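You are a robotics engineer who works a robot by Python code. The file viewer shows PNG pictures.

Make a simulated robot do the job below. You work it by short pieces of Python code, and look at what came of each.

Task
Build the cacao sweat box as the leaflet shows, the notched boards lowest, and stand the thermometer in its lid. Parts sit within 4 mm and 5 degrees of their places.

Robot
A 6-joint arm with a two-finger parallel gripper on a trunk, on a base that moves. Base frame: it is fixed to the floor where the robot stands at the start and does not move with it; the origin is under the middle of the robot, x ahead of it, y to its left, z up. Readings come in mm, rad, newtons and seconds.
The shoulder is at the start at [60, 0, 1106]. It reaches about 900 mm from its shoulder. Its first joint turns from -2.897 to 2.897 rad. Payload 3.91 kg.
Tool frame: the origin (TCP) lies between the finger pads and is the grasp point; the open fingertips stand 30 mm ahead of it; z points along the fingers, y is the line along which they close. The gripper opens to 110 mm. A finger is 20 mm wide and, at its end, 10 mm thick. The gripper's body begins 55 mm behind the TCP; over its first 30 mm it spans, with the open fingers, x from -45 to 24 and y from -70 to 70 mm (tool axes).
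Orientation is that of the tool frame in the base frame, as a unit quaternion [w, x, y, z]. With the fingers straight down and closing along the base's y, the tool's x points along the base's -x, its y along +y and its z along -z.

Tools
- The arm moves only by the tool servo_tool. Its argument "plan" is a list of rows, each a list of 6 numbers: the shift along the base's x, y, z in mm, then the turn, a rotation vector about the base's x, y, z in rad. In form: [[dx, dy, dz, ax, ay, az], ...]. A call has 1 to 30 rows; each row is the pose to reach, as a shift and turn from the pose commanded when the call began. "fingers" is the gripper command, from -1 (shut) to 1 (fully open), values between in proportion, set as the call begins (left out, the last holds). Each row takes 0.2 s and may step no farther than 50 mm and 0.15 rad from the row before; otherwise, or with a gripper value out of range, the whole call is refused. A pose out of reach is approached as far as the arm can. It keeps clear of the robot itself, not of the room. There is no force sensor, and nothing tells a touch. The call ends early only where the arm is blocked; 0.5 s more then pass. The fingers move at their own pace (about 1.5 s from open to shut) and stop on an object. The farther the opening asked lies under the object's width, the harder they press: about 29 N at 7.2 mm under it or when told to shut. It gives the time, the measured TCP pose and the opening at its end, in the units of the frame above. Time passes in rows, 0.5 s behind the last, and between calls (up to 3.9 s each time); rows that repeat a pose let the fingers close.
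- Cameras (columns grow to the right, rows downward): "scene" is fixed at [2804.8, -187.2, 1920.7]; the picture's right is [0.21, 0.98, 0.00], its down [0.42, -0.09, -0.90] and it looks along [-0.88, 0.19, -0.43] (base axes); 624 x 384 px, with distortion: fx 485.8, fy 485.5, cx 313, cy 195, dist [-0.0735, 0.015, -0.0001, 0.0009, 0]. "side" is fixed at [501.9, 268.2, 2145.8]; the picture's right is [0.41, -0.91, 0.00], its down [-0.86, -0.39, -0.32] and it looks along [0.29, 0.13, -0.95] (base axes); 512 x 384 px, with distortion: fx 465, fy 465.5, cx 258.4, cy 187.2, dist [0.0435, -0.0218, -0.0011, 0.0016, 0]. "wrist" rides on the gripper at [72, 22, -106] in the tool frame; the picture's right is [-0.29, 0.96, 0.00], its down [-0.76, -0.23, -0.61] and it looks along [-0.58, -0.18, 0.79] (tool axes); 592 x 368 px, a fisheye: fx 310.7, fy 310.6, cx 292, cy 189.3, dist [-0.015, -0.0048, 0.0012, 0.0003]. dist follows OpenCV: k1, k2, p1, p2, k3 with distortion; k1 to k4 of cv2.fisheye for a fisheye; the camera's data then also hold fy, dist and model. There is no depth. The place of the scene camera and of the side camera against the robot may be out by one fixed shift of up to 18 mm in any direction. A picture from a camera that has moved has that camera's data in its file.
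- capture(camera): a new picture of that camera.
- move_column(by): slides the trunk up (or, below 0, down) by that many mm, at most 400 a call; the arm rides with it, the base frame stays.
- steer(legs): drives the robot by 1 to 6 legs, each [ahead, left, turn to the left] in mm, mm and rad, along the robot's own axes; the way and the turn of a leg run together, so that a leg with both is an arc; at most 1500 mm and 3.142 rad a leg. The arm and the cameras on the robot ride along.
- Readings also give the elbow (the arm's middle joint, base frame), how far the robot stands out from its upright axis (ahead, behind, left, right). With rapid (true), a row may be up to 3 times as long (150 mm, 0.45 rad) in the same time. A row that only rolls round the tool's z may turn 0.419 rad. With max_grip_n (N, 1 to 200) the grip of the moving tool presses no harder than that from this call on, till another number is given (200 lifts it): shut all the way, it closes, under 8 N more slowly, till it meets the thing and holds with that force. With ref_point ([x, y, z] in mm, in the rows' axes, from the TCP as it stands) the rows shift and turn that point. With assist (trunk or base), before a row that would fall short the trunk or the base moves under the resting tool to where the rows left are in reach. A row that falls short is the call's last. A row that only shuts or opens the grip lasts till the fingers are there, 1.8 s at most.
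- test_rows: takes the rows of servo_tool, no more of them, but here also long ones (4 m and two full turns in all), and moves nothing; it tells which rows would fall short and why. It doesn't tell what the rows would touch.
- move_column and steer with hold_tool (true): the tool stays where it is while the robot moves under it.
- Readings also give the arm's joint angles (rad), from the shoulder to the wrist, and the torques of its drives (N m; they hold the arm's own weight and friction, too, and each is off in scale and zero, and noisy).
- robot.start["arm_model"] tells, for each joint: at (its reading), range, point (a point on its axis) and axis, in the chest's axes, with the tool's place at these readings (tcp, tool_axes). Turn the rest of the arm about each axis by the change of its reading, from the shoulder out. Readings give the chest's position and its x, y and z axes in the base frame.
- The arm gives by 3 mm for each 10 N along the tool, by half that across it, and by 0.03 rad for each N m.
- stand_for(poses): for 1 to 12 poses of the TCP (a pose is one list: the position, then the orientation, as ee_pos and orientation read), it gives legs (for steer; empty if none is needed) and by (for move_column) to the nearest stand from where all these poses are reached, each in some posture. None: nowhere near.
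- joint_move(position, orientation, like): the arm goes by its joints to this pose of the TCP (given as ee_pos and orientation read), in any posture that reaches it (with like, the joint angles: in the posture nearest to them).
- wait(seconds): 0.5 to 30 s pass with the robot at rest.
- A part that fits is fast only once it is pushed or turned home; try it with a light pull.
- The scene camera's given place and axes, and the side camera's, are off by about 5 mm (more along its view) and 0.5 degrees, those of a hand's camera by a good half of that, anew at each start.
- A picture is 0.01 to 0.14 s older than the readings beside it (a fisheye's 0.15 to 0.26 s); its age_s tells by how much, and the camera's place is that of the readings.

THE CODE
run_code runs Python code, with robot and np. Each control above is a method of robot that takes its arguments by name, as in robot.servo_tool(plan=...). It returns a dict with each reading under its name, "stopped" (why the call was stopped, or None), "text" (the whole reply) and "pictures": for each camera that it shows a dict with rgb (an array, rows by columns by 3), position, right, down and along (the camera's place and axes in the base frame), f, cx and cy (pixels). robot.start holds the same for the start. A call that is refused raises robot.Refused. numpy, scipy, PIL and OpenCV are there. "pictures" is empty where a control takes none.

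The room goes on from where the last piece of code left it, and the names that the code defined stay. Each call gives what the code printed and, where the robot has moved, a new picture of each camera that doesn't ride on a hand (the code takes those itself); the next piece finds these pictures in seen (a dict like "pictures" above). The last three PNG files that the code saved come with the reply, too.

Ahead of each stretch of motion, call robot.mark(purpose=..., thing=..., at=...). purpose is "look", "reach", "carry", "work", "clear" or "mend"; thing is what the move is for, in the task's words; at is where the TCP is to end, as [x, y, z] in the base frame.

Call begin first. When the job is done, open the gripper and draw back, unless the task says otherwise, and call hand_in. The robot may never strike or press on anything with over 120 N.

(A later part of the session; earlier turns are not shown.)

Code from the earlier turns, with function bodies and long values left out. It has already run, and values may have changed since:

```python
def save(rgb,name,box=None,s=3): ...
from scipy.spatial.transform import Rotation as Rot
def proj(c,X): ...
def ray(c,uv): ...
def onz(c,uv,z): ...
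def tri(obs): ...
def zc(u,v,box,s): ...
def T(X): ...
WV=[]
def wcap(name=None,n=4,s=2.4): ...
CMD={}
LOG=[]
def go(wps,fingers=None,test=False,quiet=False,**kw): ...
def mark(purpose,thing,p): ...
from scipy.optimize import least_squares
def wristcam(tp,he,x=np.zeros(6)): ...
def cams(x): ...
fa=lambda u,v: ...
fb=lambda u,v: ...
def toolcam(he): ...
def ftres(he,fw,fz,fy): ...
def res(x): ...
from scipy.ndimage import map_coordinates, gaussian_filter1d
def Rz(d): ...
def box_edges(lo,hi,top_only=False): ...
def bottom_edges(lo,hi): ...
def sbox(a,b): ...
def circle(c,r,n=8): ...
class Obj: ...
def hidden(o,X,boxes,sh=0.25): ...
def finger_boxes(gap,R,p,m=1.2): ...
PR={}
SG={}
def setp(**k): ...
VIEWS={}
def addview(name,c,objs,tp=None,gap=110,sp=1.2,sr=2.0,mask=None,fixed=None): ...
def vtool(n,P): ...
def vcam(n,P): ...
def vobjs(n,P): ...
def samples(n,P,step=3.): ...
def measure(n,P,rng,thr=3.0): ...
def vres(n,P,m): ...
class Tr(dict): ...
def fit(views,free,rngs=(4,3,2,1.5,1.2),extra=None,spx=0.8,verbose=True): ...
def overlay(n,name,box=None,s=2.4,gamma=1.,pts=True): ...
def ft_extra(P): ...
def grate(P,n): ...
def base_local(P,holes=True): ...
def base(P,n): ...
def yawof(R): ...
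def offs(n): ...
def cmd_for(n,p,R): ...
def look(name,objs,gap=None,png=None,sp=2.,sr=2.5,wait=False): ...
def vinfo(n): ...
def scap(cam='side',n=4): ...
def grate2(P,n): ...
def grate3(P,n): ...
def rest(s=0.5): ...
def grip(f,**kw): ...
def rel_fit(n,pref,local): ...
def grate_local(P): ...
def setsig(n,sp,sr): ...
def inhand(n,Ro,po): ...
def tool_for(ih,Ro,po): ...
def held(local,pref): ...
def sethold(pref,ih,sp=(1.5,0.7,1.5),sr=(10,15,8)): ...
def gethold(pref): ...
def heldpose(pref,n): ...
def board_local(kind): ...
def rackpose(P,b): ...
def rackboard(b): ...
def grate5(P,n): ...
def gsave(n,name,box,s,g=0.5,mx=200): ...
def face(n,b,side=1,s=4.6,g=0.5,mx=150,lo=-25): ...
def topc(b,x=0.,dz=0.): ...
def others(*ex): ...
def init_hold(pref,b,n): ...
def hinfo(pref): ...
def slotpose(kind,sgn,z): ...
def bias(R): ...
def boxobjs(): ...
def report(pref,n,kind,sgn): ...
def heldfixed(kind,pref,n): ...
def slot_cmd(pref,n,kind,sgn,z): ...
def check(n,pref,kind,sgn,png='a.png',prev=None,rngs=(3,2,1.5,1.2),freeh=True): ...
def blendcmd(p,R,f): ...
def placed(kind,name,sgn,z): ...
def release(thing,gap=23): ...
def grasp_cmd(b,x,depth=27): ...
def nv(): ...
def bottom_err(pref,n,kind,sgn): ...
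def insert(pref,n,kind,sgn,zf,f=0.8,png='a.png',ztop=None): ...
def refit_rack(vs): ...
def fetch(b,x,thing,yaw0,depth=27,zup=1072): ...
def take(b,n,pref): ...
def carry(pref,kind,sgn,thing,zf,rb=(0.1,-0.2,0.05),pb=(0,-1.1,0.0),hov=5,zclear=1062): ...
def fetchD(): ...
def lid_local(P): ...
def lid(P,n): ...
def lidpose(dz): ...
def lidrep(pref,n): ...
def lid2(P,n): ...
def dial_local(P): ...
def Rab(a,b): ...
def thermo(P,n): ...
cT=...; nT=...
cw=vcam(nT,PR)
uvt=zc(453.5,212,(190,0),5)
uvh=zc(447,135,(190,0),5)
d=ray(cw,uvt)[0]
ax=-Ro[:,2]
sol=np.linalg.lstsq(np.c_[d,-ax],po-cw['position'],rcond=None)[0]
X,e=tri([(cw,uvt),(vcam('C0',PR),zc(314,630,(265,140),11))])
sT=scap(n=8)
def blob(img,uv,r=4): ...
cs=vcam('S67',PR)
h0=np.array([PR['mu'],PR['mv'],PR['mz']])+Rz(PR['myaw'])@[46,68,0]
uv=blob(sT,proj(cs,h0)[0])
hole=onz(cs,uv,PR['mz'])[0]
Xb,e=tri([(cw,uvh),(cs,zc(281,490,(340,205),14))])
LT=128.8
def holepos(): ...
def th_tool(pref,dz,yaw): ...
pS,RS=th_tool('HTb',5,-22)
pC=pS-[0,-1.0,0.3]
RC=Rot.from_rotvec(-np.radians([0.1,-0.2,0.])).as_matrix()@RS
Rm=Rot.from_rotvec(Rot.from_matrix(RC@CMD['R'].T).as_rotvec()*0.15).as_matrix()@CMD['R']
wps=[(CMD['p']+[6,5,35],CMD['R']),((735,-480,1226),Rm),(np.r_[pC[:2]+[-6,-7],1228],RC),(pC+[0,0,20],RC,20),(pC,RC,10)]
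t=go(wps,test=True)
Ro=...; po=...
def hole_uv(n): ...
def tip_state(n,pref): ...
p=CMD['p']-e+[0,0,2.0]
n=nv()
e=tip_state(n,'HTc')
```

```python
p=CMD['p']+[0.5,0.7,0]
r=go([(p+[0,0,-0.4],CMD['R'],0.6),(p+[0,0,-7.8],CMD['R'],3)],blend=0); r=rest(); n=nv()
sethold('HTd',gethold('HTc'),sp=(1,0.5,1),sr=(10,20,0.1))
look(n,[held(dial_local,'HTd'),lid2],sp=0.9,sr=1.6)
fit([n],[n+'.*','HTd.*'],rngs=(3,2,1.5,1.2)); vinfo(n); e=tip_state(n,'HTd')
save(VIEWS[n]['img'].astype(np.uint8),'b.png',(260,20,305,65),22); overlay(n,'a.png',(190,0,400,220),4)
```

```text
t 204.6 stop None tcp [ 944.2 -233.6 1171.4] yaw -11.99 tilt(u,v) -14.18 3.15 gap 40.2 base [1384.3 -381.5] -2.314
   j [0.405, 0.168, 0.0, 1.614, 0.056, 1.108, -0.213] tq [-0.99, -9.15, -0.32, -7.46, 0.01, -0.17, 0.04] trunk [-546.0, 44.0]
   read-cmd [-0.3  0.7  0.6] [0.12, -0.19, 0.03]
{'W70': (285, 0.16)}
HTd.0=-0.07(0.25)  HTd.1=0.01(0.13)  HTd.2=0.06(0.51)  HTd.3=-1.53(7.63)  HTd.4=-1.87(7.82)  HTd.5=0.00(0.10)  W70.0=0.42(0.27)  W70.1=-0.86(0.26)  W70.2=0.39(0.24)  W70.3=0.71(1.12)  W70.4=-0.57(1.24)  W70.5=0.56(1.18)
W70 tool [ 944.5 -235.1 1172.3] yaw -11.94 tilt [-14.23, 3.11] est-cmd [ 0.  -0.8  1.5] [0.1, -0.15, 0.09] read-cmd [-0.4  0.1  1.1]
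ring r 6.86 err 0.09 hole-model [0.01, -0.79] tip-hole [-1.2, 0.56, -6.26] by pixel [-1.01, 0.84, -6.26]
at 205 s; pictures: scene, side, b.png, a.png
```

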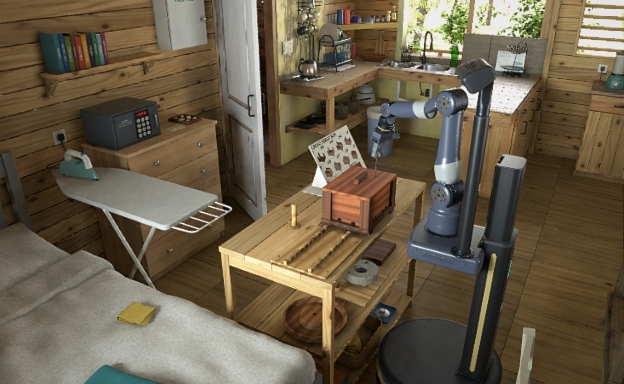

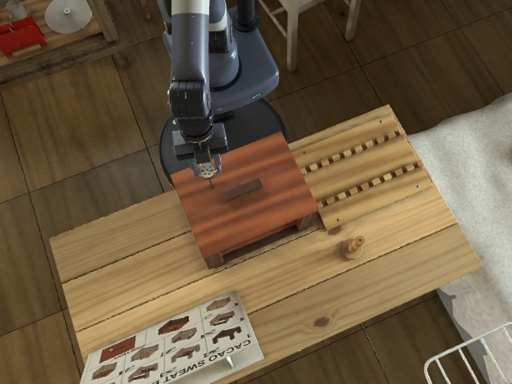

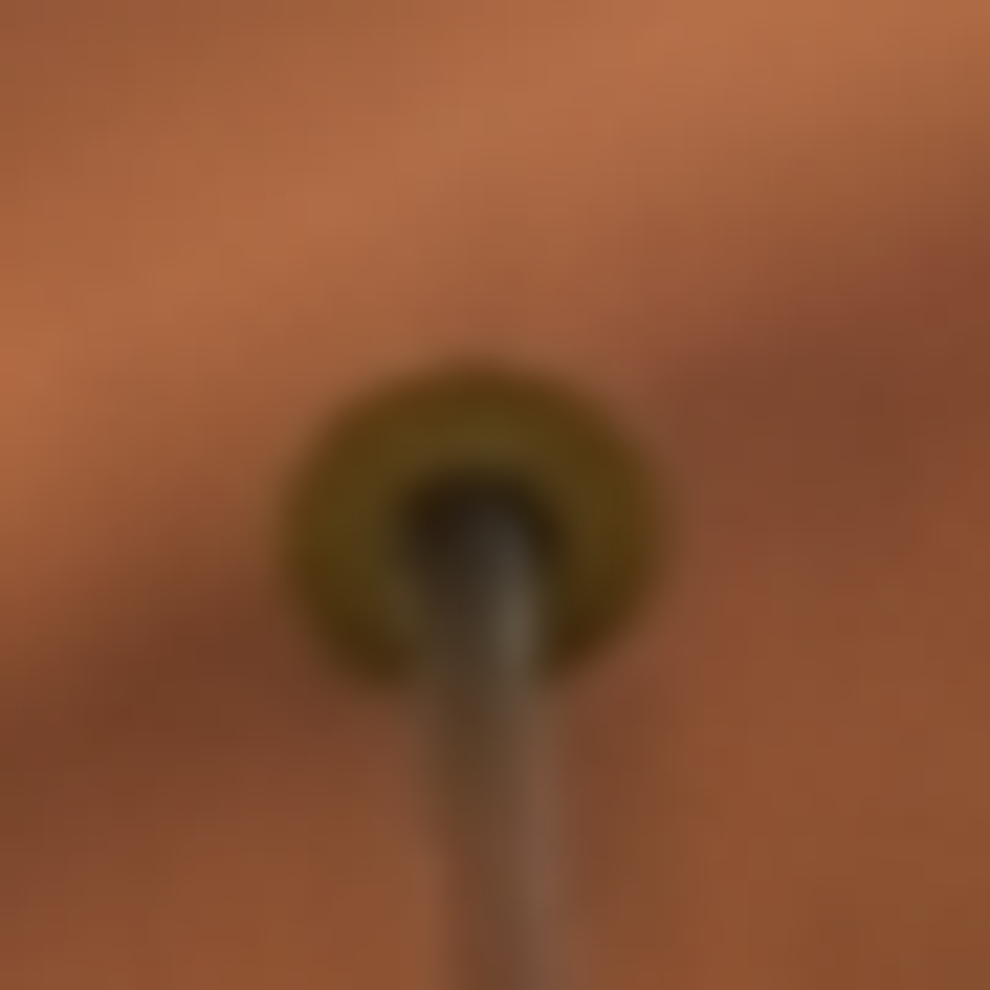

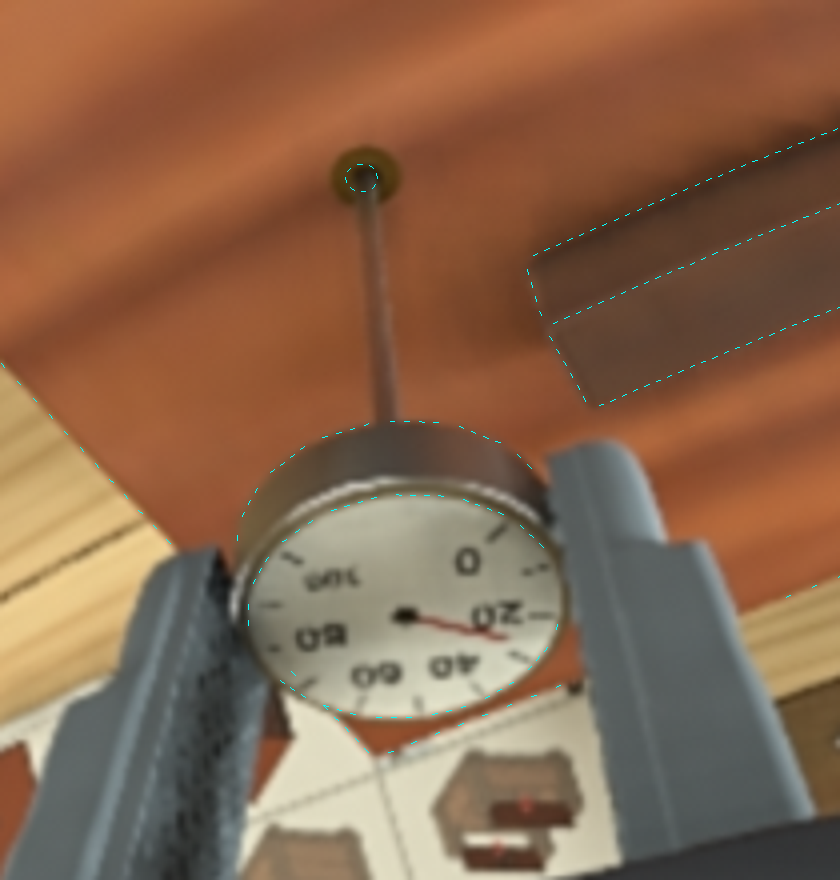

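```python
Ro,po=heldpose('HTd','W70')
np.set_printoptions(precision=4,suppress=True)
print(Ro,po, 'hole',holepos(), 'tip',po-Ro[:,2]*LT)
np.set_printoptions(precision=1,suppress=True)
c=wcap('w.png')
s=scap('side'); save(s.round().astype(np.uint8),'s.png',(165,120,335,285),6)
s2=scap('scene'); save(s2.round().astype(np.uint8),'c.png',(310,110,410,245),8)
```

```text
[[ 0.9279  0.3728  0.002 ]
 [-0.3728  0.9279  0.0014]
 [-0.0013 -0.0021  1.    ]] [ 936.5283 -233.0819 1151.486 ] hole [ 937.468  -233.0371 1028.9443] tip [ 936.2733 -233.2644 1022.6864]
at 205 s; pictures: w.png, s.png, c.png
```

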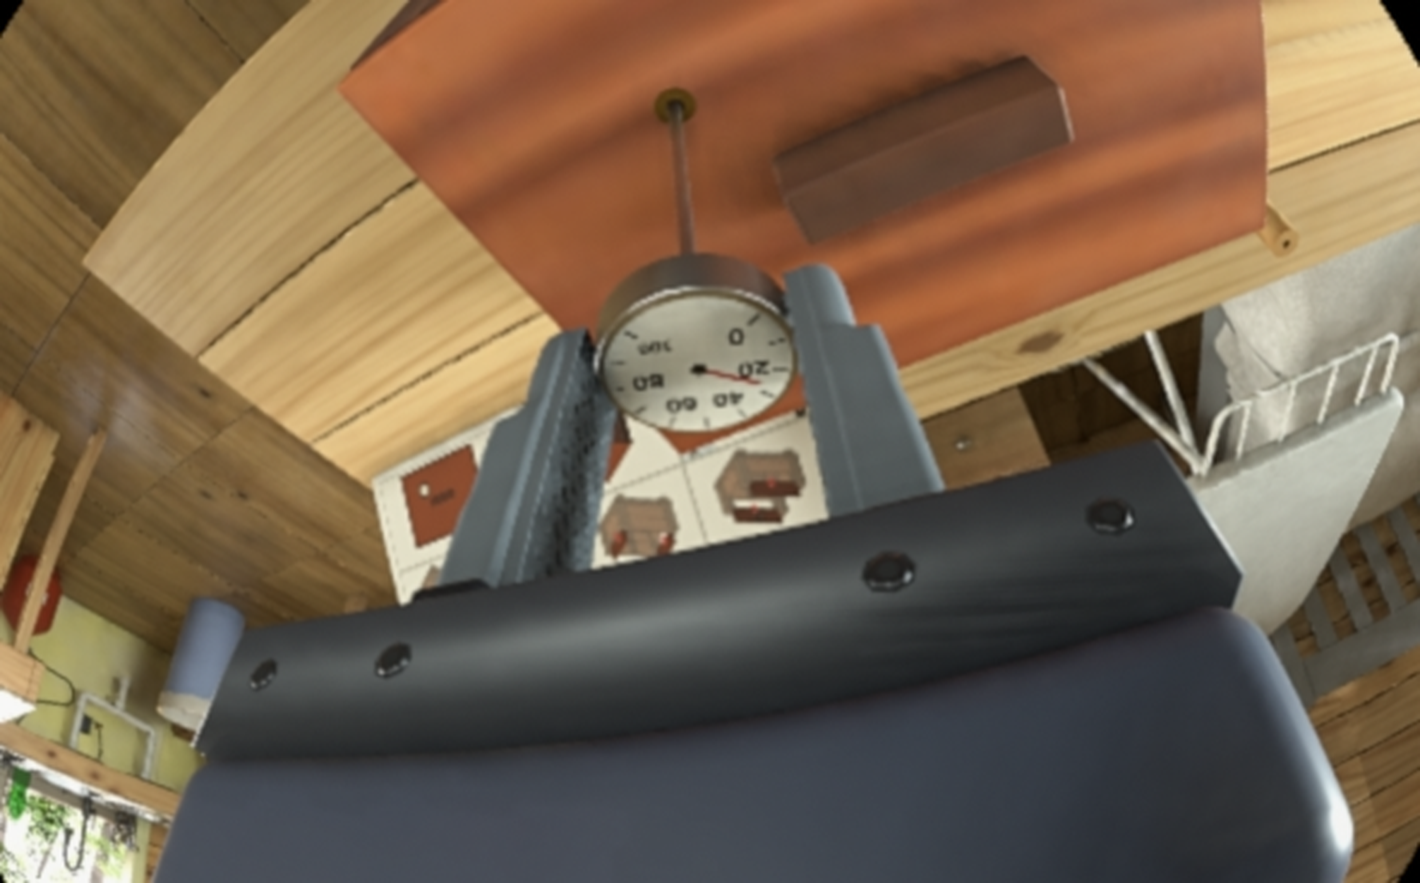

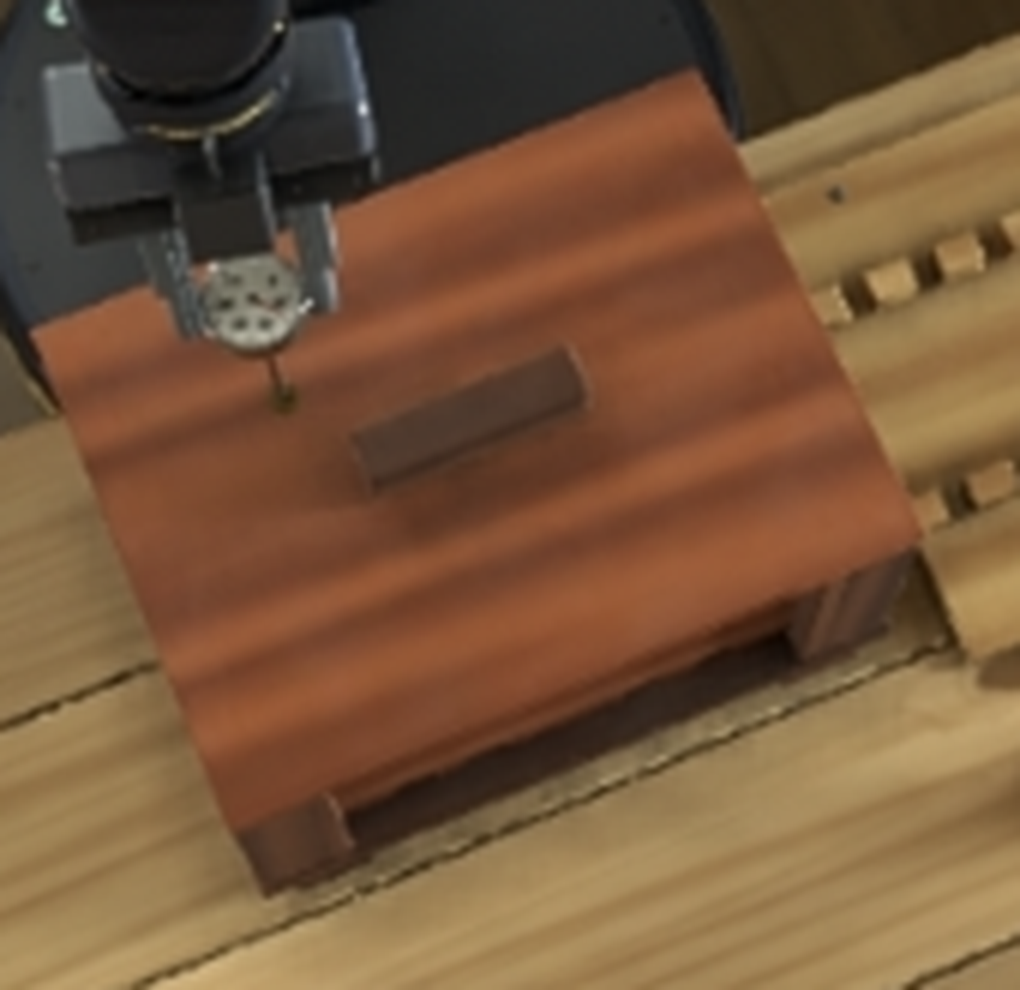

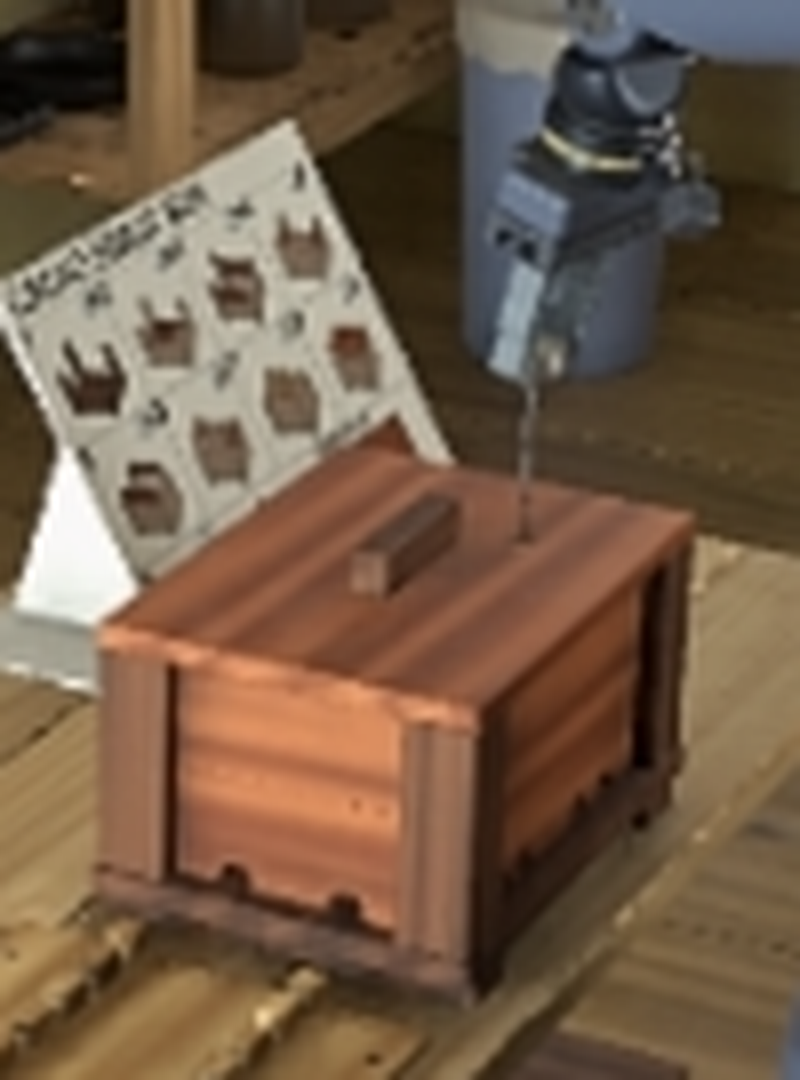

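```python
p=CMD['p']+[0.7,0.1,-102.0]
mark('carry','the thermometer',p)
go([(p,CMD['R'],18)],endv=4)
r=rest(); print(T(r['ee_pos'])-CMD['p'], r['joint torques'], r['finger_gap'])
c=wcap('w.png')
s=scap('side'); save(s.round().astype(np.uint8),'s.png',(165,120,335,285),6)
s2=scap('scene'); save(s2.round().astype(np.uint8),'c.png',(330,130,410,210),12)
```

```text
t 206.7 stop None tcp [ 944.3 -234.9 1071.6] yaw -12.01 tilt(u,v) -14.48 3.06 gap 40.3 base [1384.3 -381.5] -2.314
   j [0.405, 0.291, 0.0, 1.801, 0.072, 0.796, -0.239] tq [0.06, -7.59, -0.4, -4.87, -0.02, -0.19, -0.02] trunk [-546.0, 44.0]
   read-cmd [-1.  -0.7  2.8] [0.03, 0.12, 0.04]
[-1.  -0.8  2.8] [-0.07, -8.12, -0.44, -4.91, -0.08, -0.05, -0.01] 40.3
at 207 s; pictures: scene, side, w.png, s.png, c.png
```

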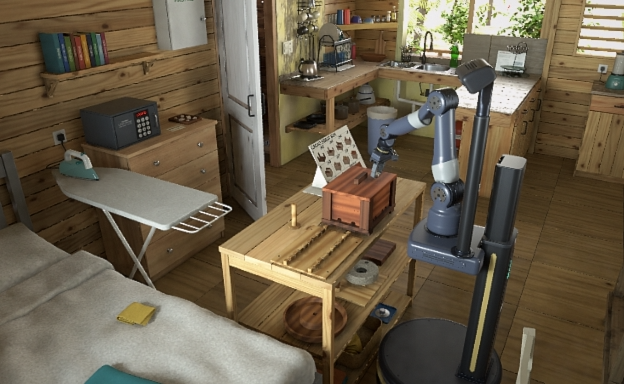

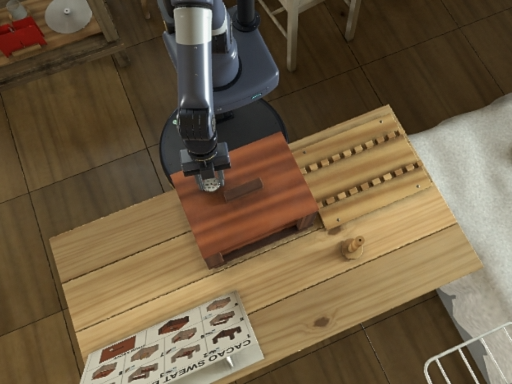

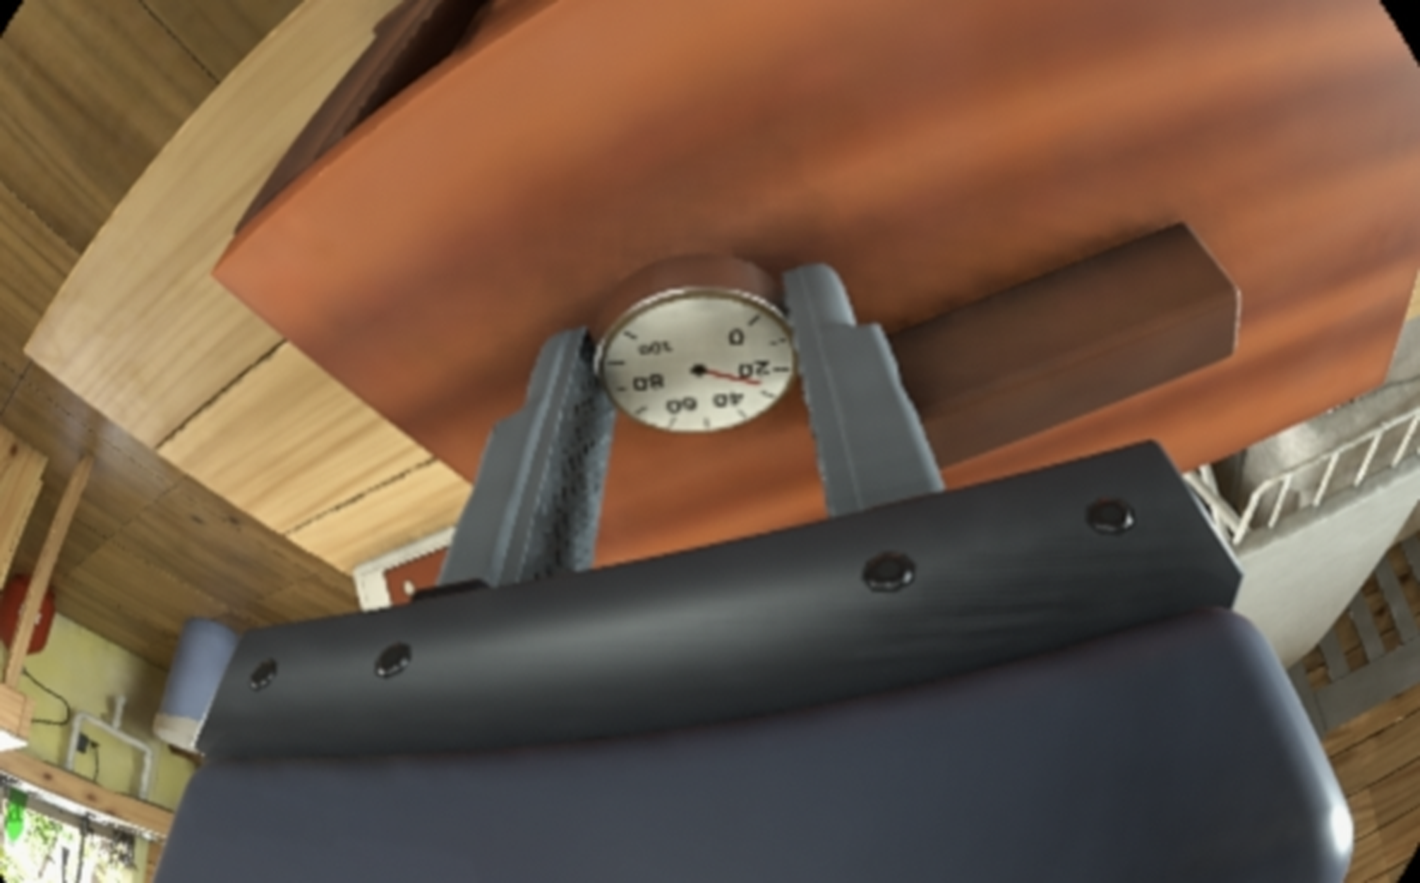

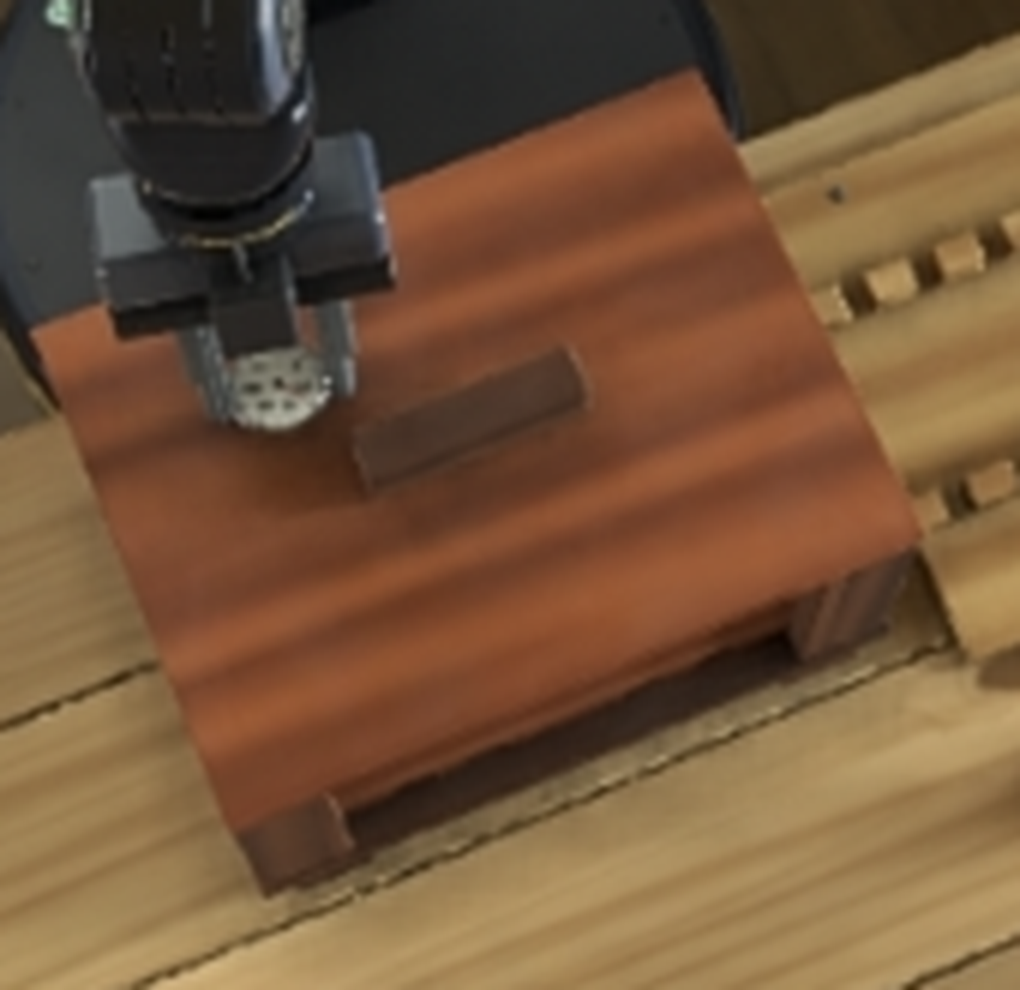

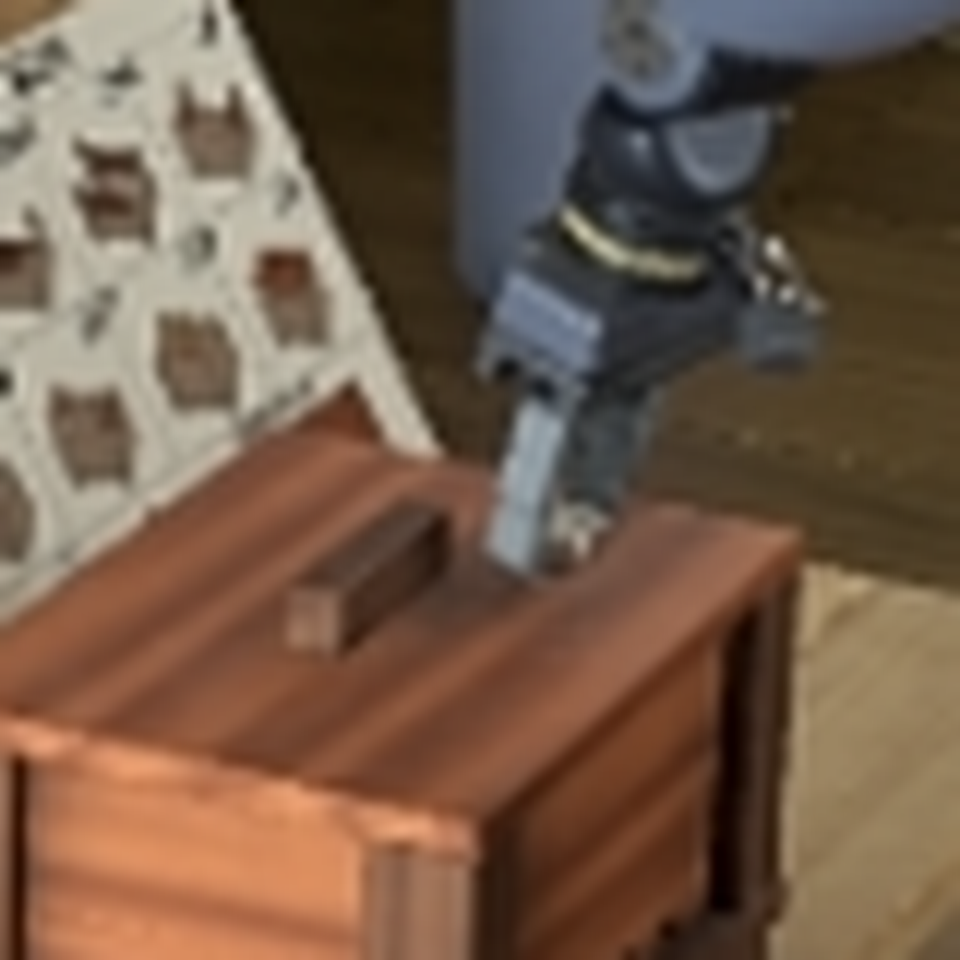

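```python
for p_,R_,r_ in LOG[-22:]:
    print(p_, (T(r_['ee_pos'])-p_), r_['finger_gap'], r_['joint angles'], r_['joint torques'])
print([o if isinstance(o,str) else getattr(o,'__name__',str(o)[:80]) for o in VIEWS['W70']['objs']])
print({k:round(float(v),2) for k,v in PR.items() if k.startswith('W70') or k.startswith('HTd') or k.startswith('W69')})
```

```text
[ 926.8 -166.1 1079.4] [-0.2 -1.7  1.4] 11.8 [0.506, 0.501, 0.0, 1.456, 0.007, 1.183, -0.508] [-0.95, -14.33, -0.38, -6.34, 0.05, -0.1, -0.04]
[ 926.9 -166.1 1017.9] [-1.3 -0.9  0.6] 11.8 [0.508, 0.59, 0.0, 1.529, 0.007, 1.021, -0.51] [-0.23, -15.05, -0.34, -5.98, -0.01, -0.07, -0.07]
[ 926.9 -166.1 1017.9] [-0.3 -0.2  1. ] 23.7 [0.504, 0.59, 0.0, 1.527, -0.002, 1.026, -0.497] [0.24, -13.97, -0.33, -5.96, 0.12, -0.04, -0.04]
[ 904.8 -665.8  969.7] [-0.9 -2.6 -0.6] 23.7 [-0.597, 0.785, 0.0, 1.361, -0.002, 0.991, 0.606] [0.07, -16.71, -0.43, -5.59, 0.02, 0.09, -0.07]
[ 904.8 -665.8  969.7] [-0.5 -1.8  0.4] 10.5 [-0.597, 0.785, 0.0, 1.36, -0.003, 0.993, 0.606] [-0.37, -17.16, -0.23, -5.47, 0.06, 0.05, -0.04]
[ 926.1 -301.4 1140.8] [-1.  -0.1  1.4] 10.5 [0.208, 0.316, 0.0, 1.51, 0.0, 1.312, -0.201] [-0.46, -11.54, -0.33, -7.14, 0.03, 0.05, 0.02]
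[ 926.  -302.8 1126.2] [-0.6 -0.7  0.5] 10.5 [0.199, 0.326, 0.0, 1.543, -0.009, 1.265, -0.197] [-0.29, -11.26, -0.1, -6.78, -0.05, -0.1, 0.0]
[ 925.9 -302.1 1013.1] [-1.1 -1.1  2.2] 10.5 [0.199, 0.496, 0.0, 1.698, -0.01, 0.942, -0.188] [-0.16, -11.72, -0.4, -4.59, 0.07, -0.04, 0.05]
[ 925.9 -302.1 1013.1] [-1.2 -0.3 -0.1] 23.5 [0.201, 0.497, 0.0, 1.7, -0.01, 0.939, -0.188] [-0.4, -13.05, -0.38, -4.97, -0.02, -0.06, -0.03]
[833.6  45.9 899. ] [-0.2 -0.1  0.8] 43.6 [0.724, 1.269, 0.0, 0.628, 0.002, 1.239, -2.29] [-0.55, -22.96, -0.22, -6.78, -0.01, 0.07, 0.01]
[833.6  45.9 899. ] [-0.1 -0.1  0.9] 23.7 [0.724, 1.271, 0.0, 0.625, 0.0, 1.246, -2.292] [-0.91, -22.76, -0.57, -6.74, 0.21, -0.06, 0.03]
[ 893.2 -302.7 1083.8] [-0.6 -1.6 -0.6] 23.7 [0.187, 0.457, 0.0, 1.506, -0.002, 1.176, -1.759] [-0.07, -16.15, -0.64, -8.48, 0.05, -0.02, -0.01]
[ 892.4 -301.9 1061.5] [-1.   0.2  2.7] 23.7 [0.19, 0.489, 0.0, 1.525, 0.0, 1.126, -1.761] [0.13, -12.3, -0.44, -6.52, -0.15, -0.26, -0.08]
[ 892.4 -301.9 1061.5] [-0.3 -1.1 -0.1] 40.1 [0.19, 0.494, 0.0, 1.529, 0.0, 1.121, -1.763] [-0.42, -13.8, -0.38, -5.87, -0.07, -0.06, 0.01]
[ 690. -531. 1052.] [-0.2 -1.4 -0.4] 61.7 [-0.236, 0.922, 0.0, 0.857, -0.019, 1.105, 0.07] [0.13, -20.11, -0.61, -7.18, 0.13, -0.26, -0.06]
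[ 679.9 -534.   998.7] [-1.3 -2.6  0.4] 56.1 [-0.237, 1.011, 0.0, 0.855, -0.021, 1.019, 0.073] [-0.65, -21.09, -0.37, -7.28, -0.05, -0.27, -0.02]
[ 679.9 -534.   998.7] [-1.8 -2.6  0.8] 40.3 [-0.237, 1.009, 0.0, 0.855, -0.023, 1.018, 0.073] [-0.74, -21.44, -0.02, -6.57, -0.01, -0.27, 0.01]
[ 679.9 -534.  1138.7] [-1.2 -1.7  0.8] 40.2 [-0.236, 0.906, 0.0, 0.621, -0.019, 1.358, 0.065] [-0.19, -20.11, -0.36, -7.9, -0.05, -0.24, -0.02]
[ 945.2 -233.9 1182.9] [ 0.8 -1.6  2.1] 40.2 [0.407, 0.152, 0.0, 1.59, 0.056, 1.147, -0.213] [-0.35, -9.22, -0.4, -7.51, 0.08, -0.24, -0.03]
[ 944.  -235.  1178.6] [-1.  -0.6  1.2] 40.2 [0.401, 0.159, 0.0, 1.597, 0.054, 1.133, -0.208] [0.05, -8.89, -0.4, -6.99, 0.13, -0.29, -0.1]
[ 944.5 -234.3 1170.8] [-0.3  0.7  0.6] 40.2 [0.405, 0.168, 0.0, 1.614, 0.056, 1.108, -0.213] [-0.99, -9.15, -0.32, -7.46, 0.01, -0.17, 0.04]
[ 945.2 -234.2 1068.8] [-1.  -0.7  2.8] 40.3 [0.405, 0.291, 0.0, 1.801, 0.072, 0.796, -0.239] [0.06, -7.59, -0.4, -4.87, -0.02, -0.19, -0.02]
['f', 'lid2']
{'W69.0': 0.35, 'W69.1': -0.52, 'W69.2': 0.17, 'W69.3': 0.9, 'W69.4': -1.04, 'W69.5': 0.64, 'HTd.0': -0.07, 'HTd.1': 0.01, 'HTd.2': 0.06, 'HTd.3': -1.53, 'HTd.4': -1.87, 'HTd.5': 0.0, 'W70.0': 0.42, 'W70.1': -0.86, 'W70.2': 0.39, 'W70.3': 0.71, 'W70.4': -0.57, 'W70.5': 0.56}
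at 207 s; pictures: none, as the robot has not moved
```

```python
n=nv(); print(n)
look(n,VIEWS['W70']['objs'],png='w.png')
fit([n],[n+'.*'],rngs=(5,4,3,2,1.5,1.2))
Ro,po=heldpose('HTd',n); print('dial top - hole',po-holepos(), 'axis',Ro[:,2]*1000)
overlay(n,'o.png',None,2.4,0.8)
a=WV[-3]['rgbf'] if len(WV)>2 else None
print(len(WV))
from PIL import Image
box=(225,85,375,200)
im=[WV[-3]['rgb'],WV[-1]['rgb']]
save(np.concatenate([i[box[1]:box[3],box[0]:box[2]] for i in im],1),'cmp.png',None,5)
```

```text
W71
{'W71': (211, 0.18)}
W71.0=0.38(0.12)  W71.1=-0.29(0.21)  W71.2=0.09(0.12)  W71.3=2.03(1.44)  W71.4=-0.48(1.79)  W71.5=2.59(1.19)
dial top - hole [-0.4  0.2 21.7] axis [   7.1    1.3 1000. ]
77
at 207 s; pictures: w.png, o.png, cmp.png
```

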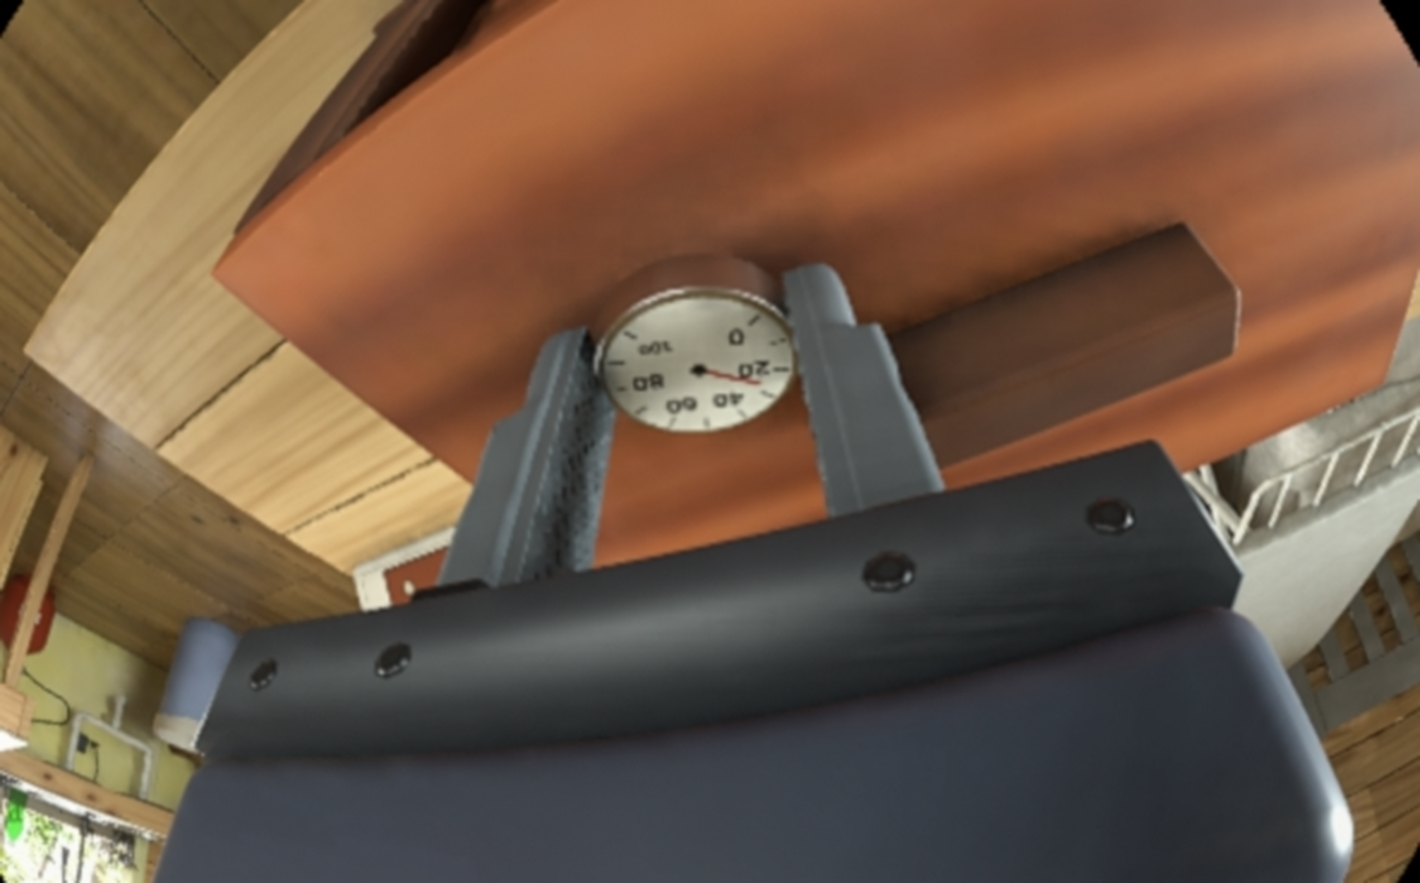

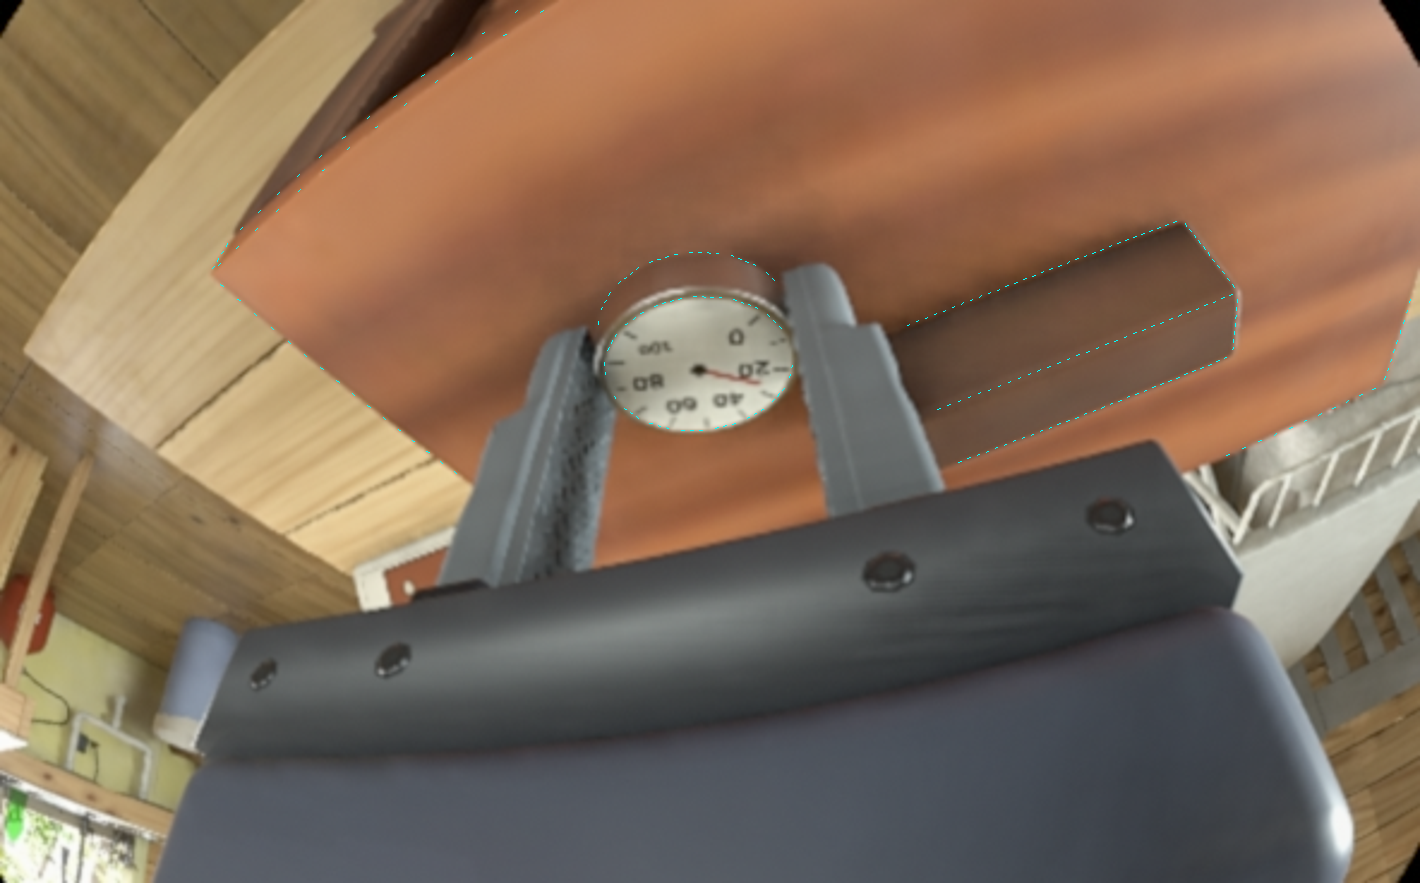

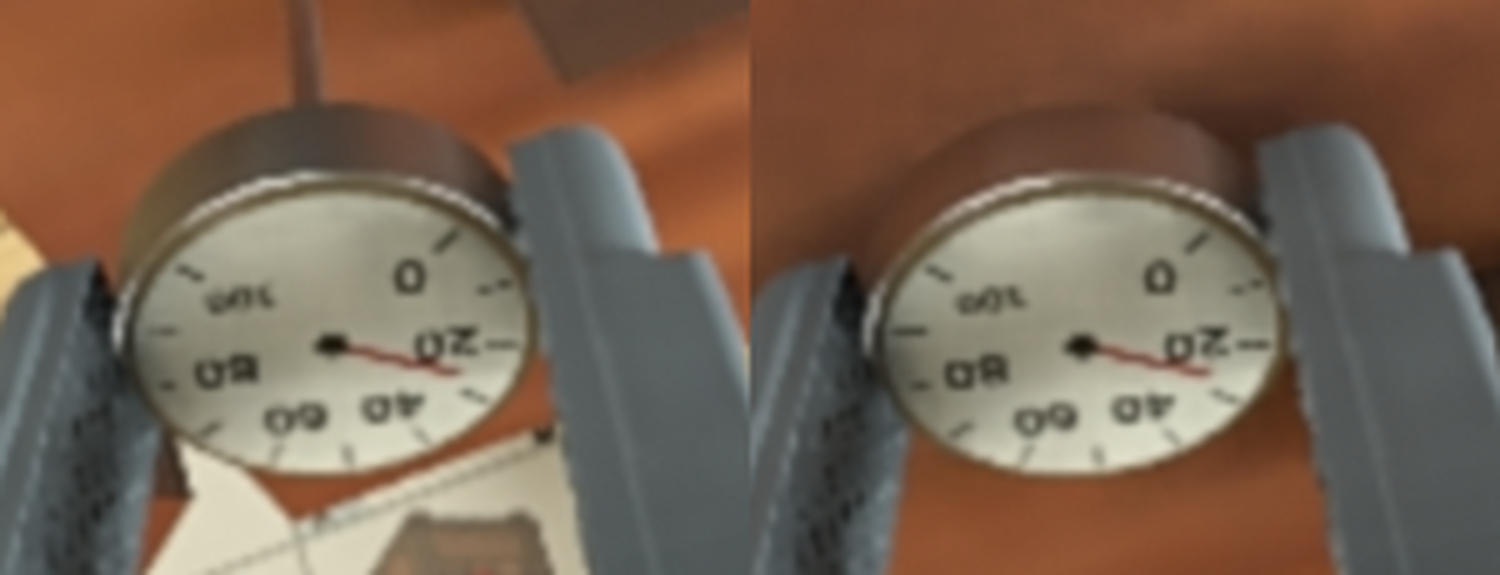

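```python
release('the thermometer',60)
r=CMD['r']; print(r['joint torques'])
c=wcap('w.png')
s2=scap('scene'); save(s2.round().astype(np.uint8),'c.png',(330,130,410,210),12)
```

```text
t 207.8 stop None tcp [ 944.5 -234.3 1068.5] yaw -11.86 tilt(u,v) -13.98 3.27 gap 60.4 base [1384.3 -381.5] -2.314
   j [0.401, 0.297, 0.0, 1.801, 0.061, 0.794, -0.229] tq [-0.51, -9.97, -0.53, -6.16, 0.01, -0.17, 0.02] trunk [-546.0, 44.0]
   read-cmd [-0.7 -0.1 -0.3]
[-0.51, -9.97, -0.53, -6.16, 0.01, -0.17, 0.02]
at 208 s; pictures: scene, side, w.png, c.png
```

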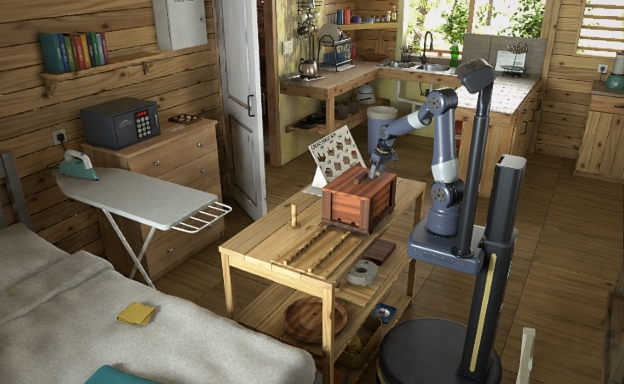

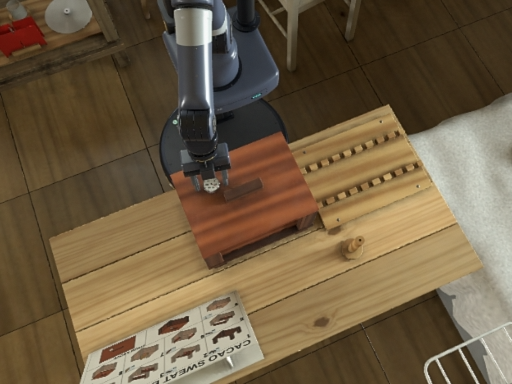

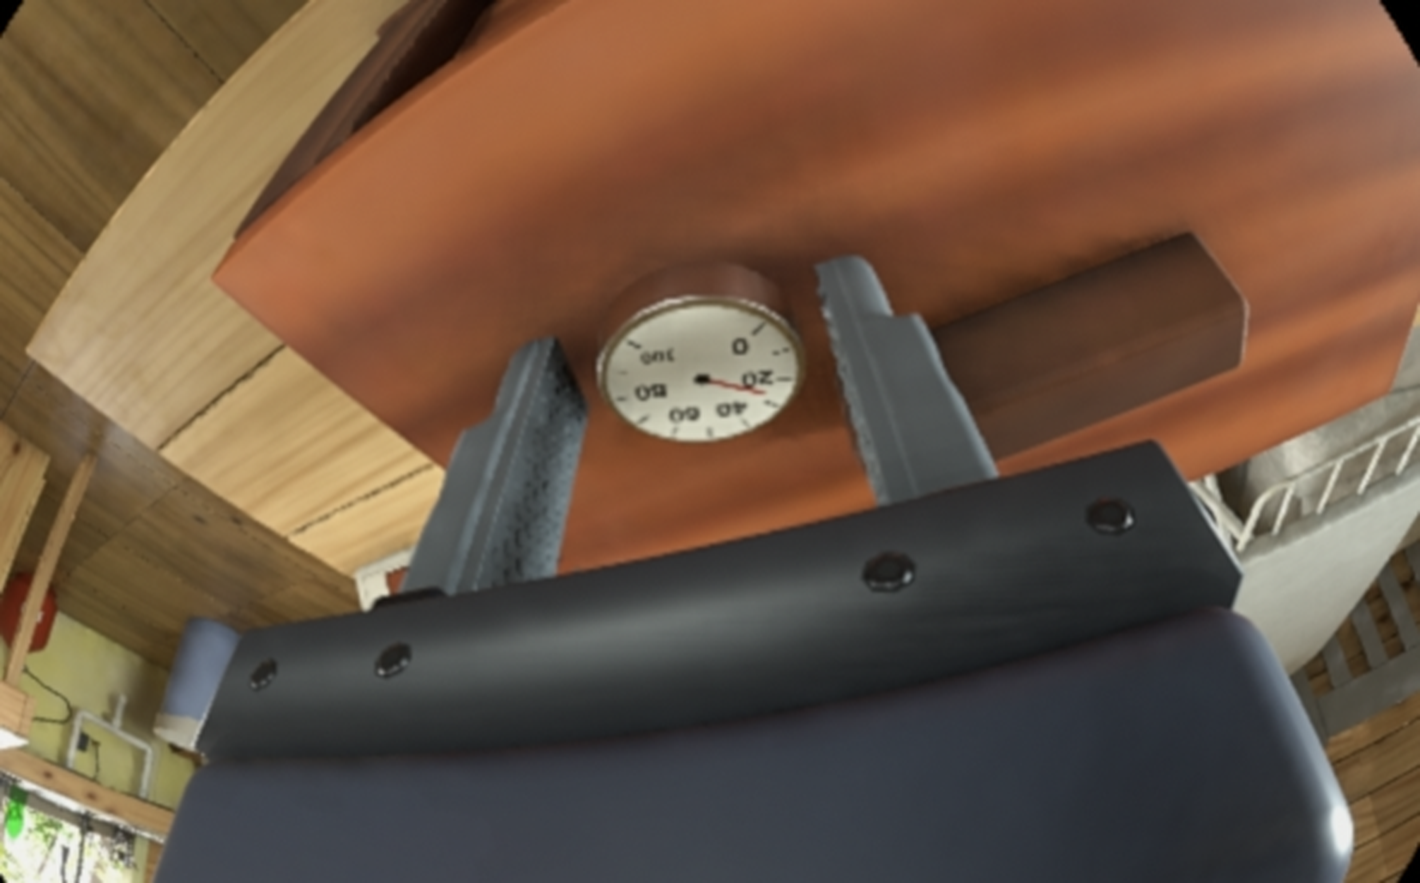

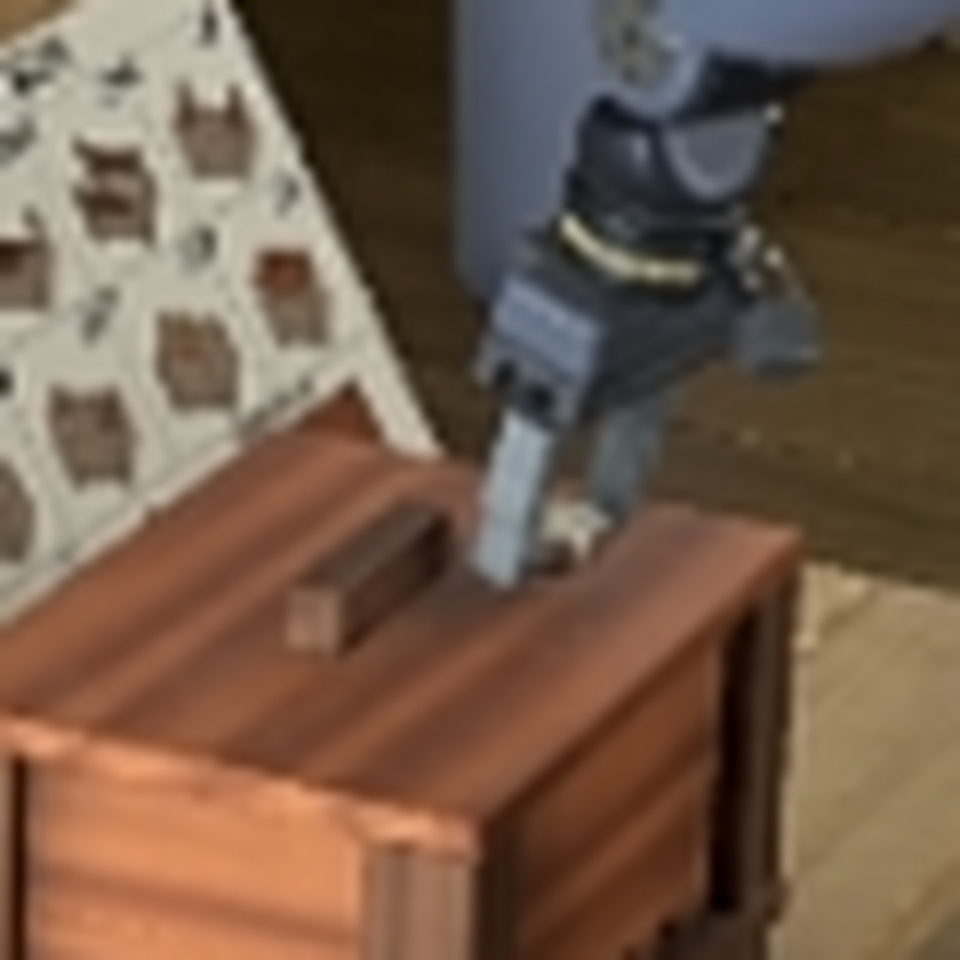

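```python
p1=CMD['p']+[2,0,70]; p2=CMD['p']+[45,0,175]
t=go([(p1,CMD['R']),(p2,CMD['R'])],test=True)
if 'short' not in t['text'] or 'no row' in t['text'].lower() or 'none' in t['text'].lower():
    mark('clear','the thermometer',p2)
    go([(p1,CMD['R']),(p2,CMD['R'])],fingers=1)
    c=wcap('w.png')
    s=scap('side'); save(s.round().astype(np.uint8),'s.png',(165,120,335,285),6)
    s2=scap('scene'); save(s2.round().astype(np.uint8),'c.png',(310,140,410,245),9)
```

```text
6 rows: every row is in reach
t 209.6 stop None tcp [ 990.4 -234.6 1244.3] yaw -11.89 tilt(u,v) -14.33 3.09 gap 110.0 base [1384.3 -381.5] -2.314
   j [0.463, 0.014, 0.0, 1.55, 0.065, 1.328, -0.26] tq [-0.1, -6.76, -0.44, -7.2, 0.07, -0.33, -0.04] trunk [-546.0, 44.0]
   read-cmd [ 0.2 -0.4  0.5] [0.09, -0.04, 0.14]
at 210 s; pictures: scene, side, w.png, s.png, c.png
```

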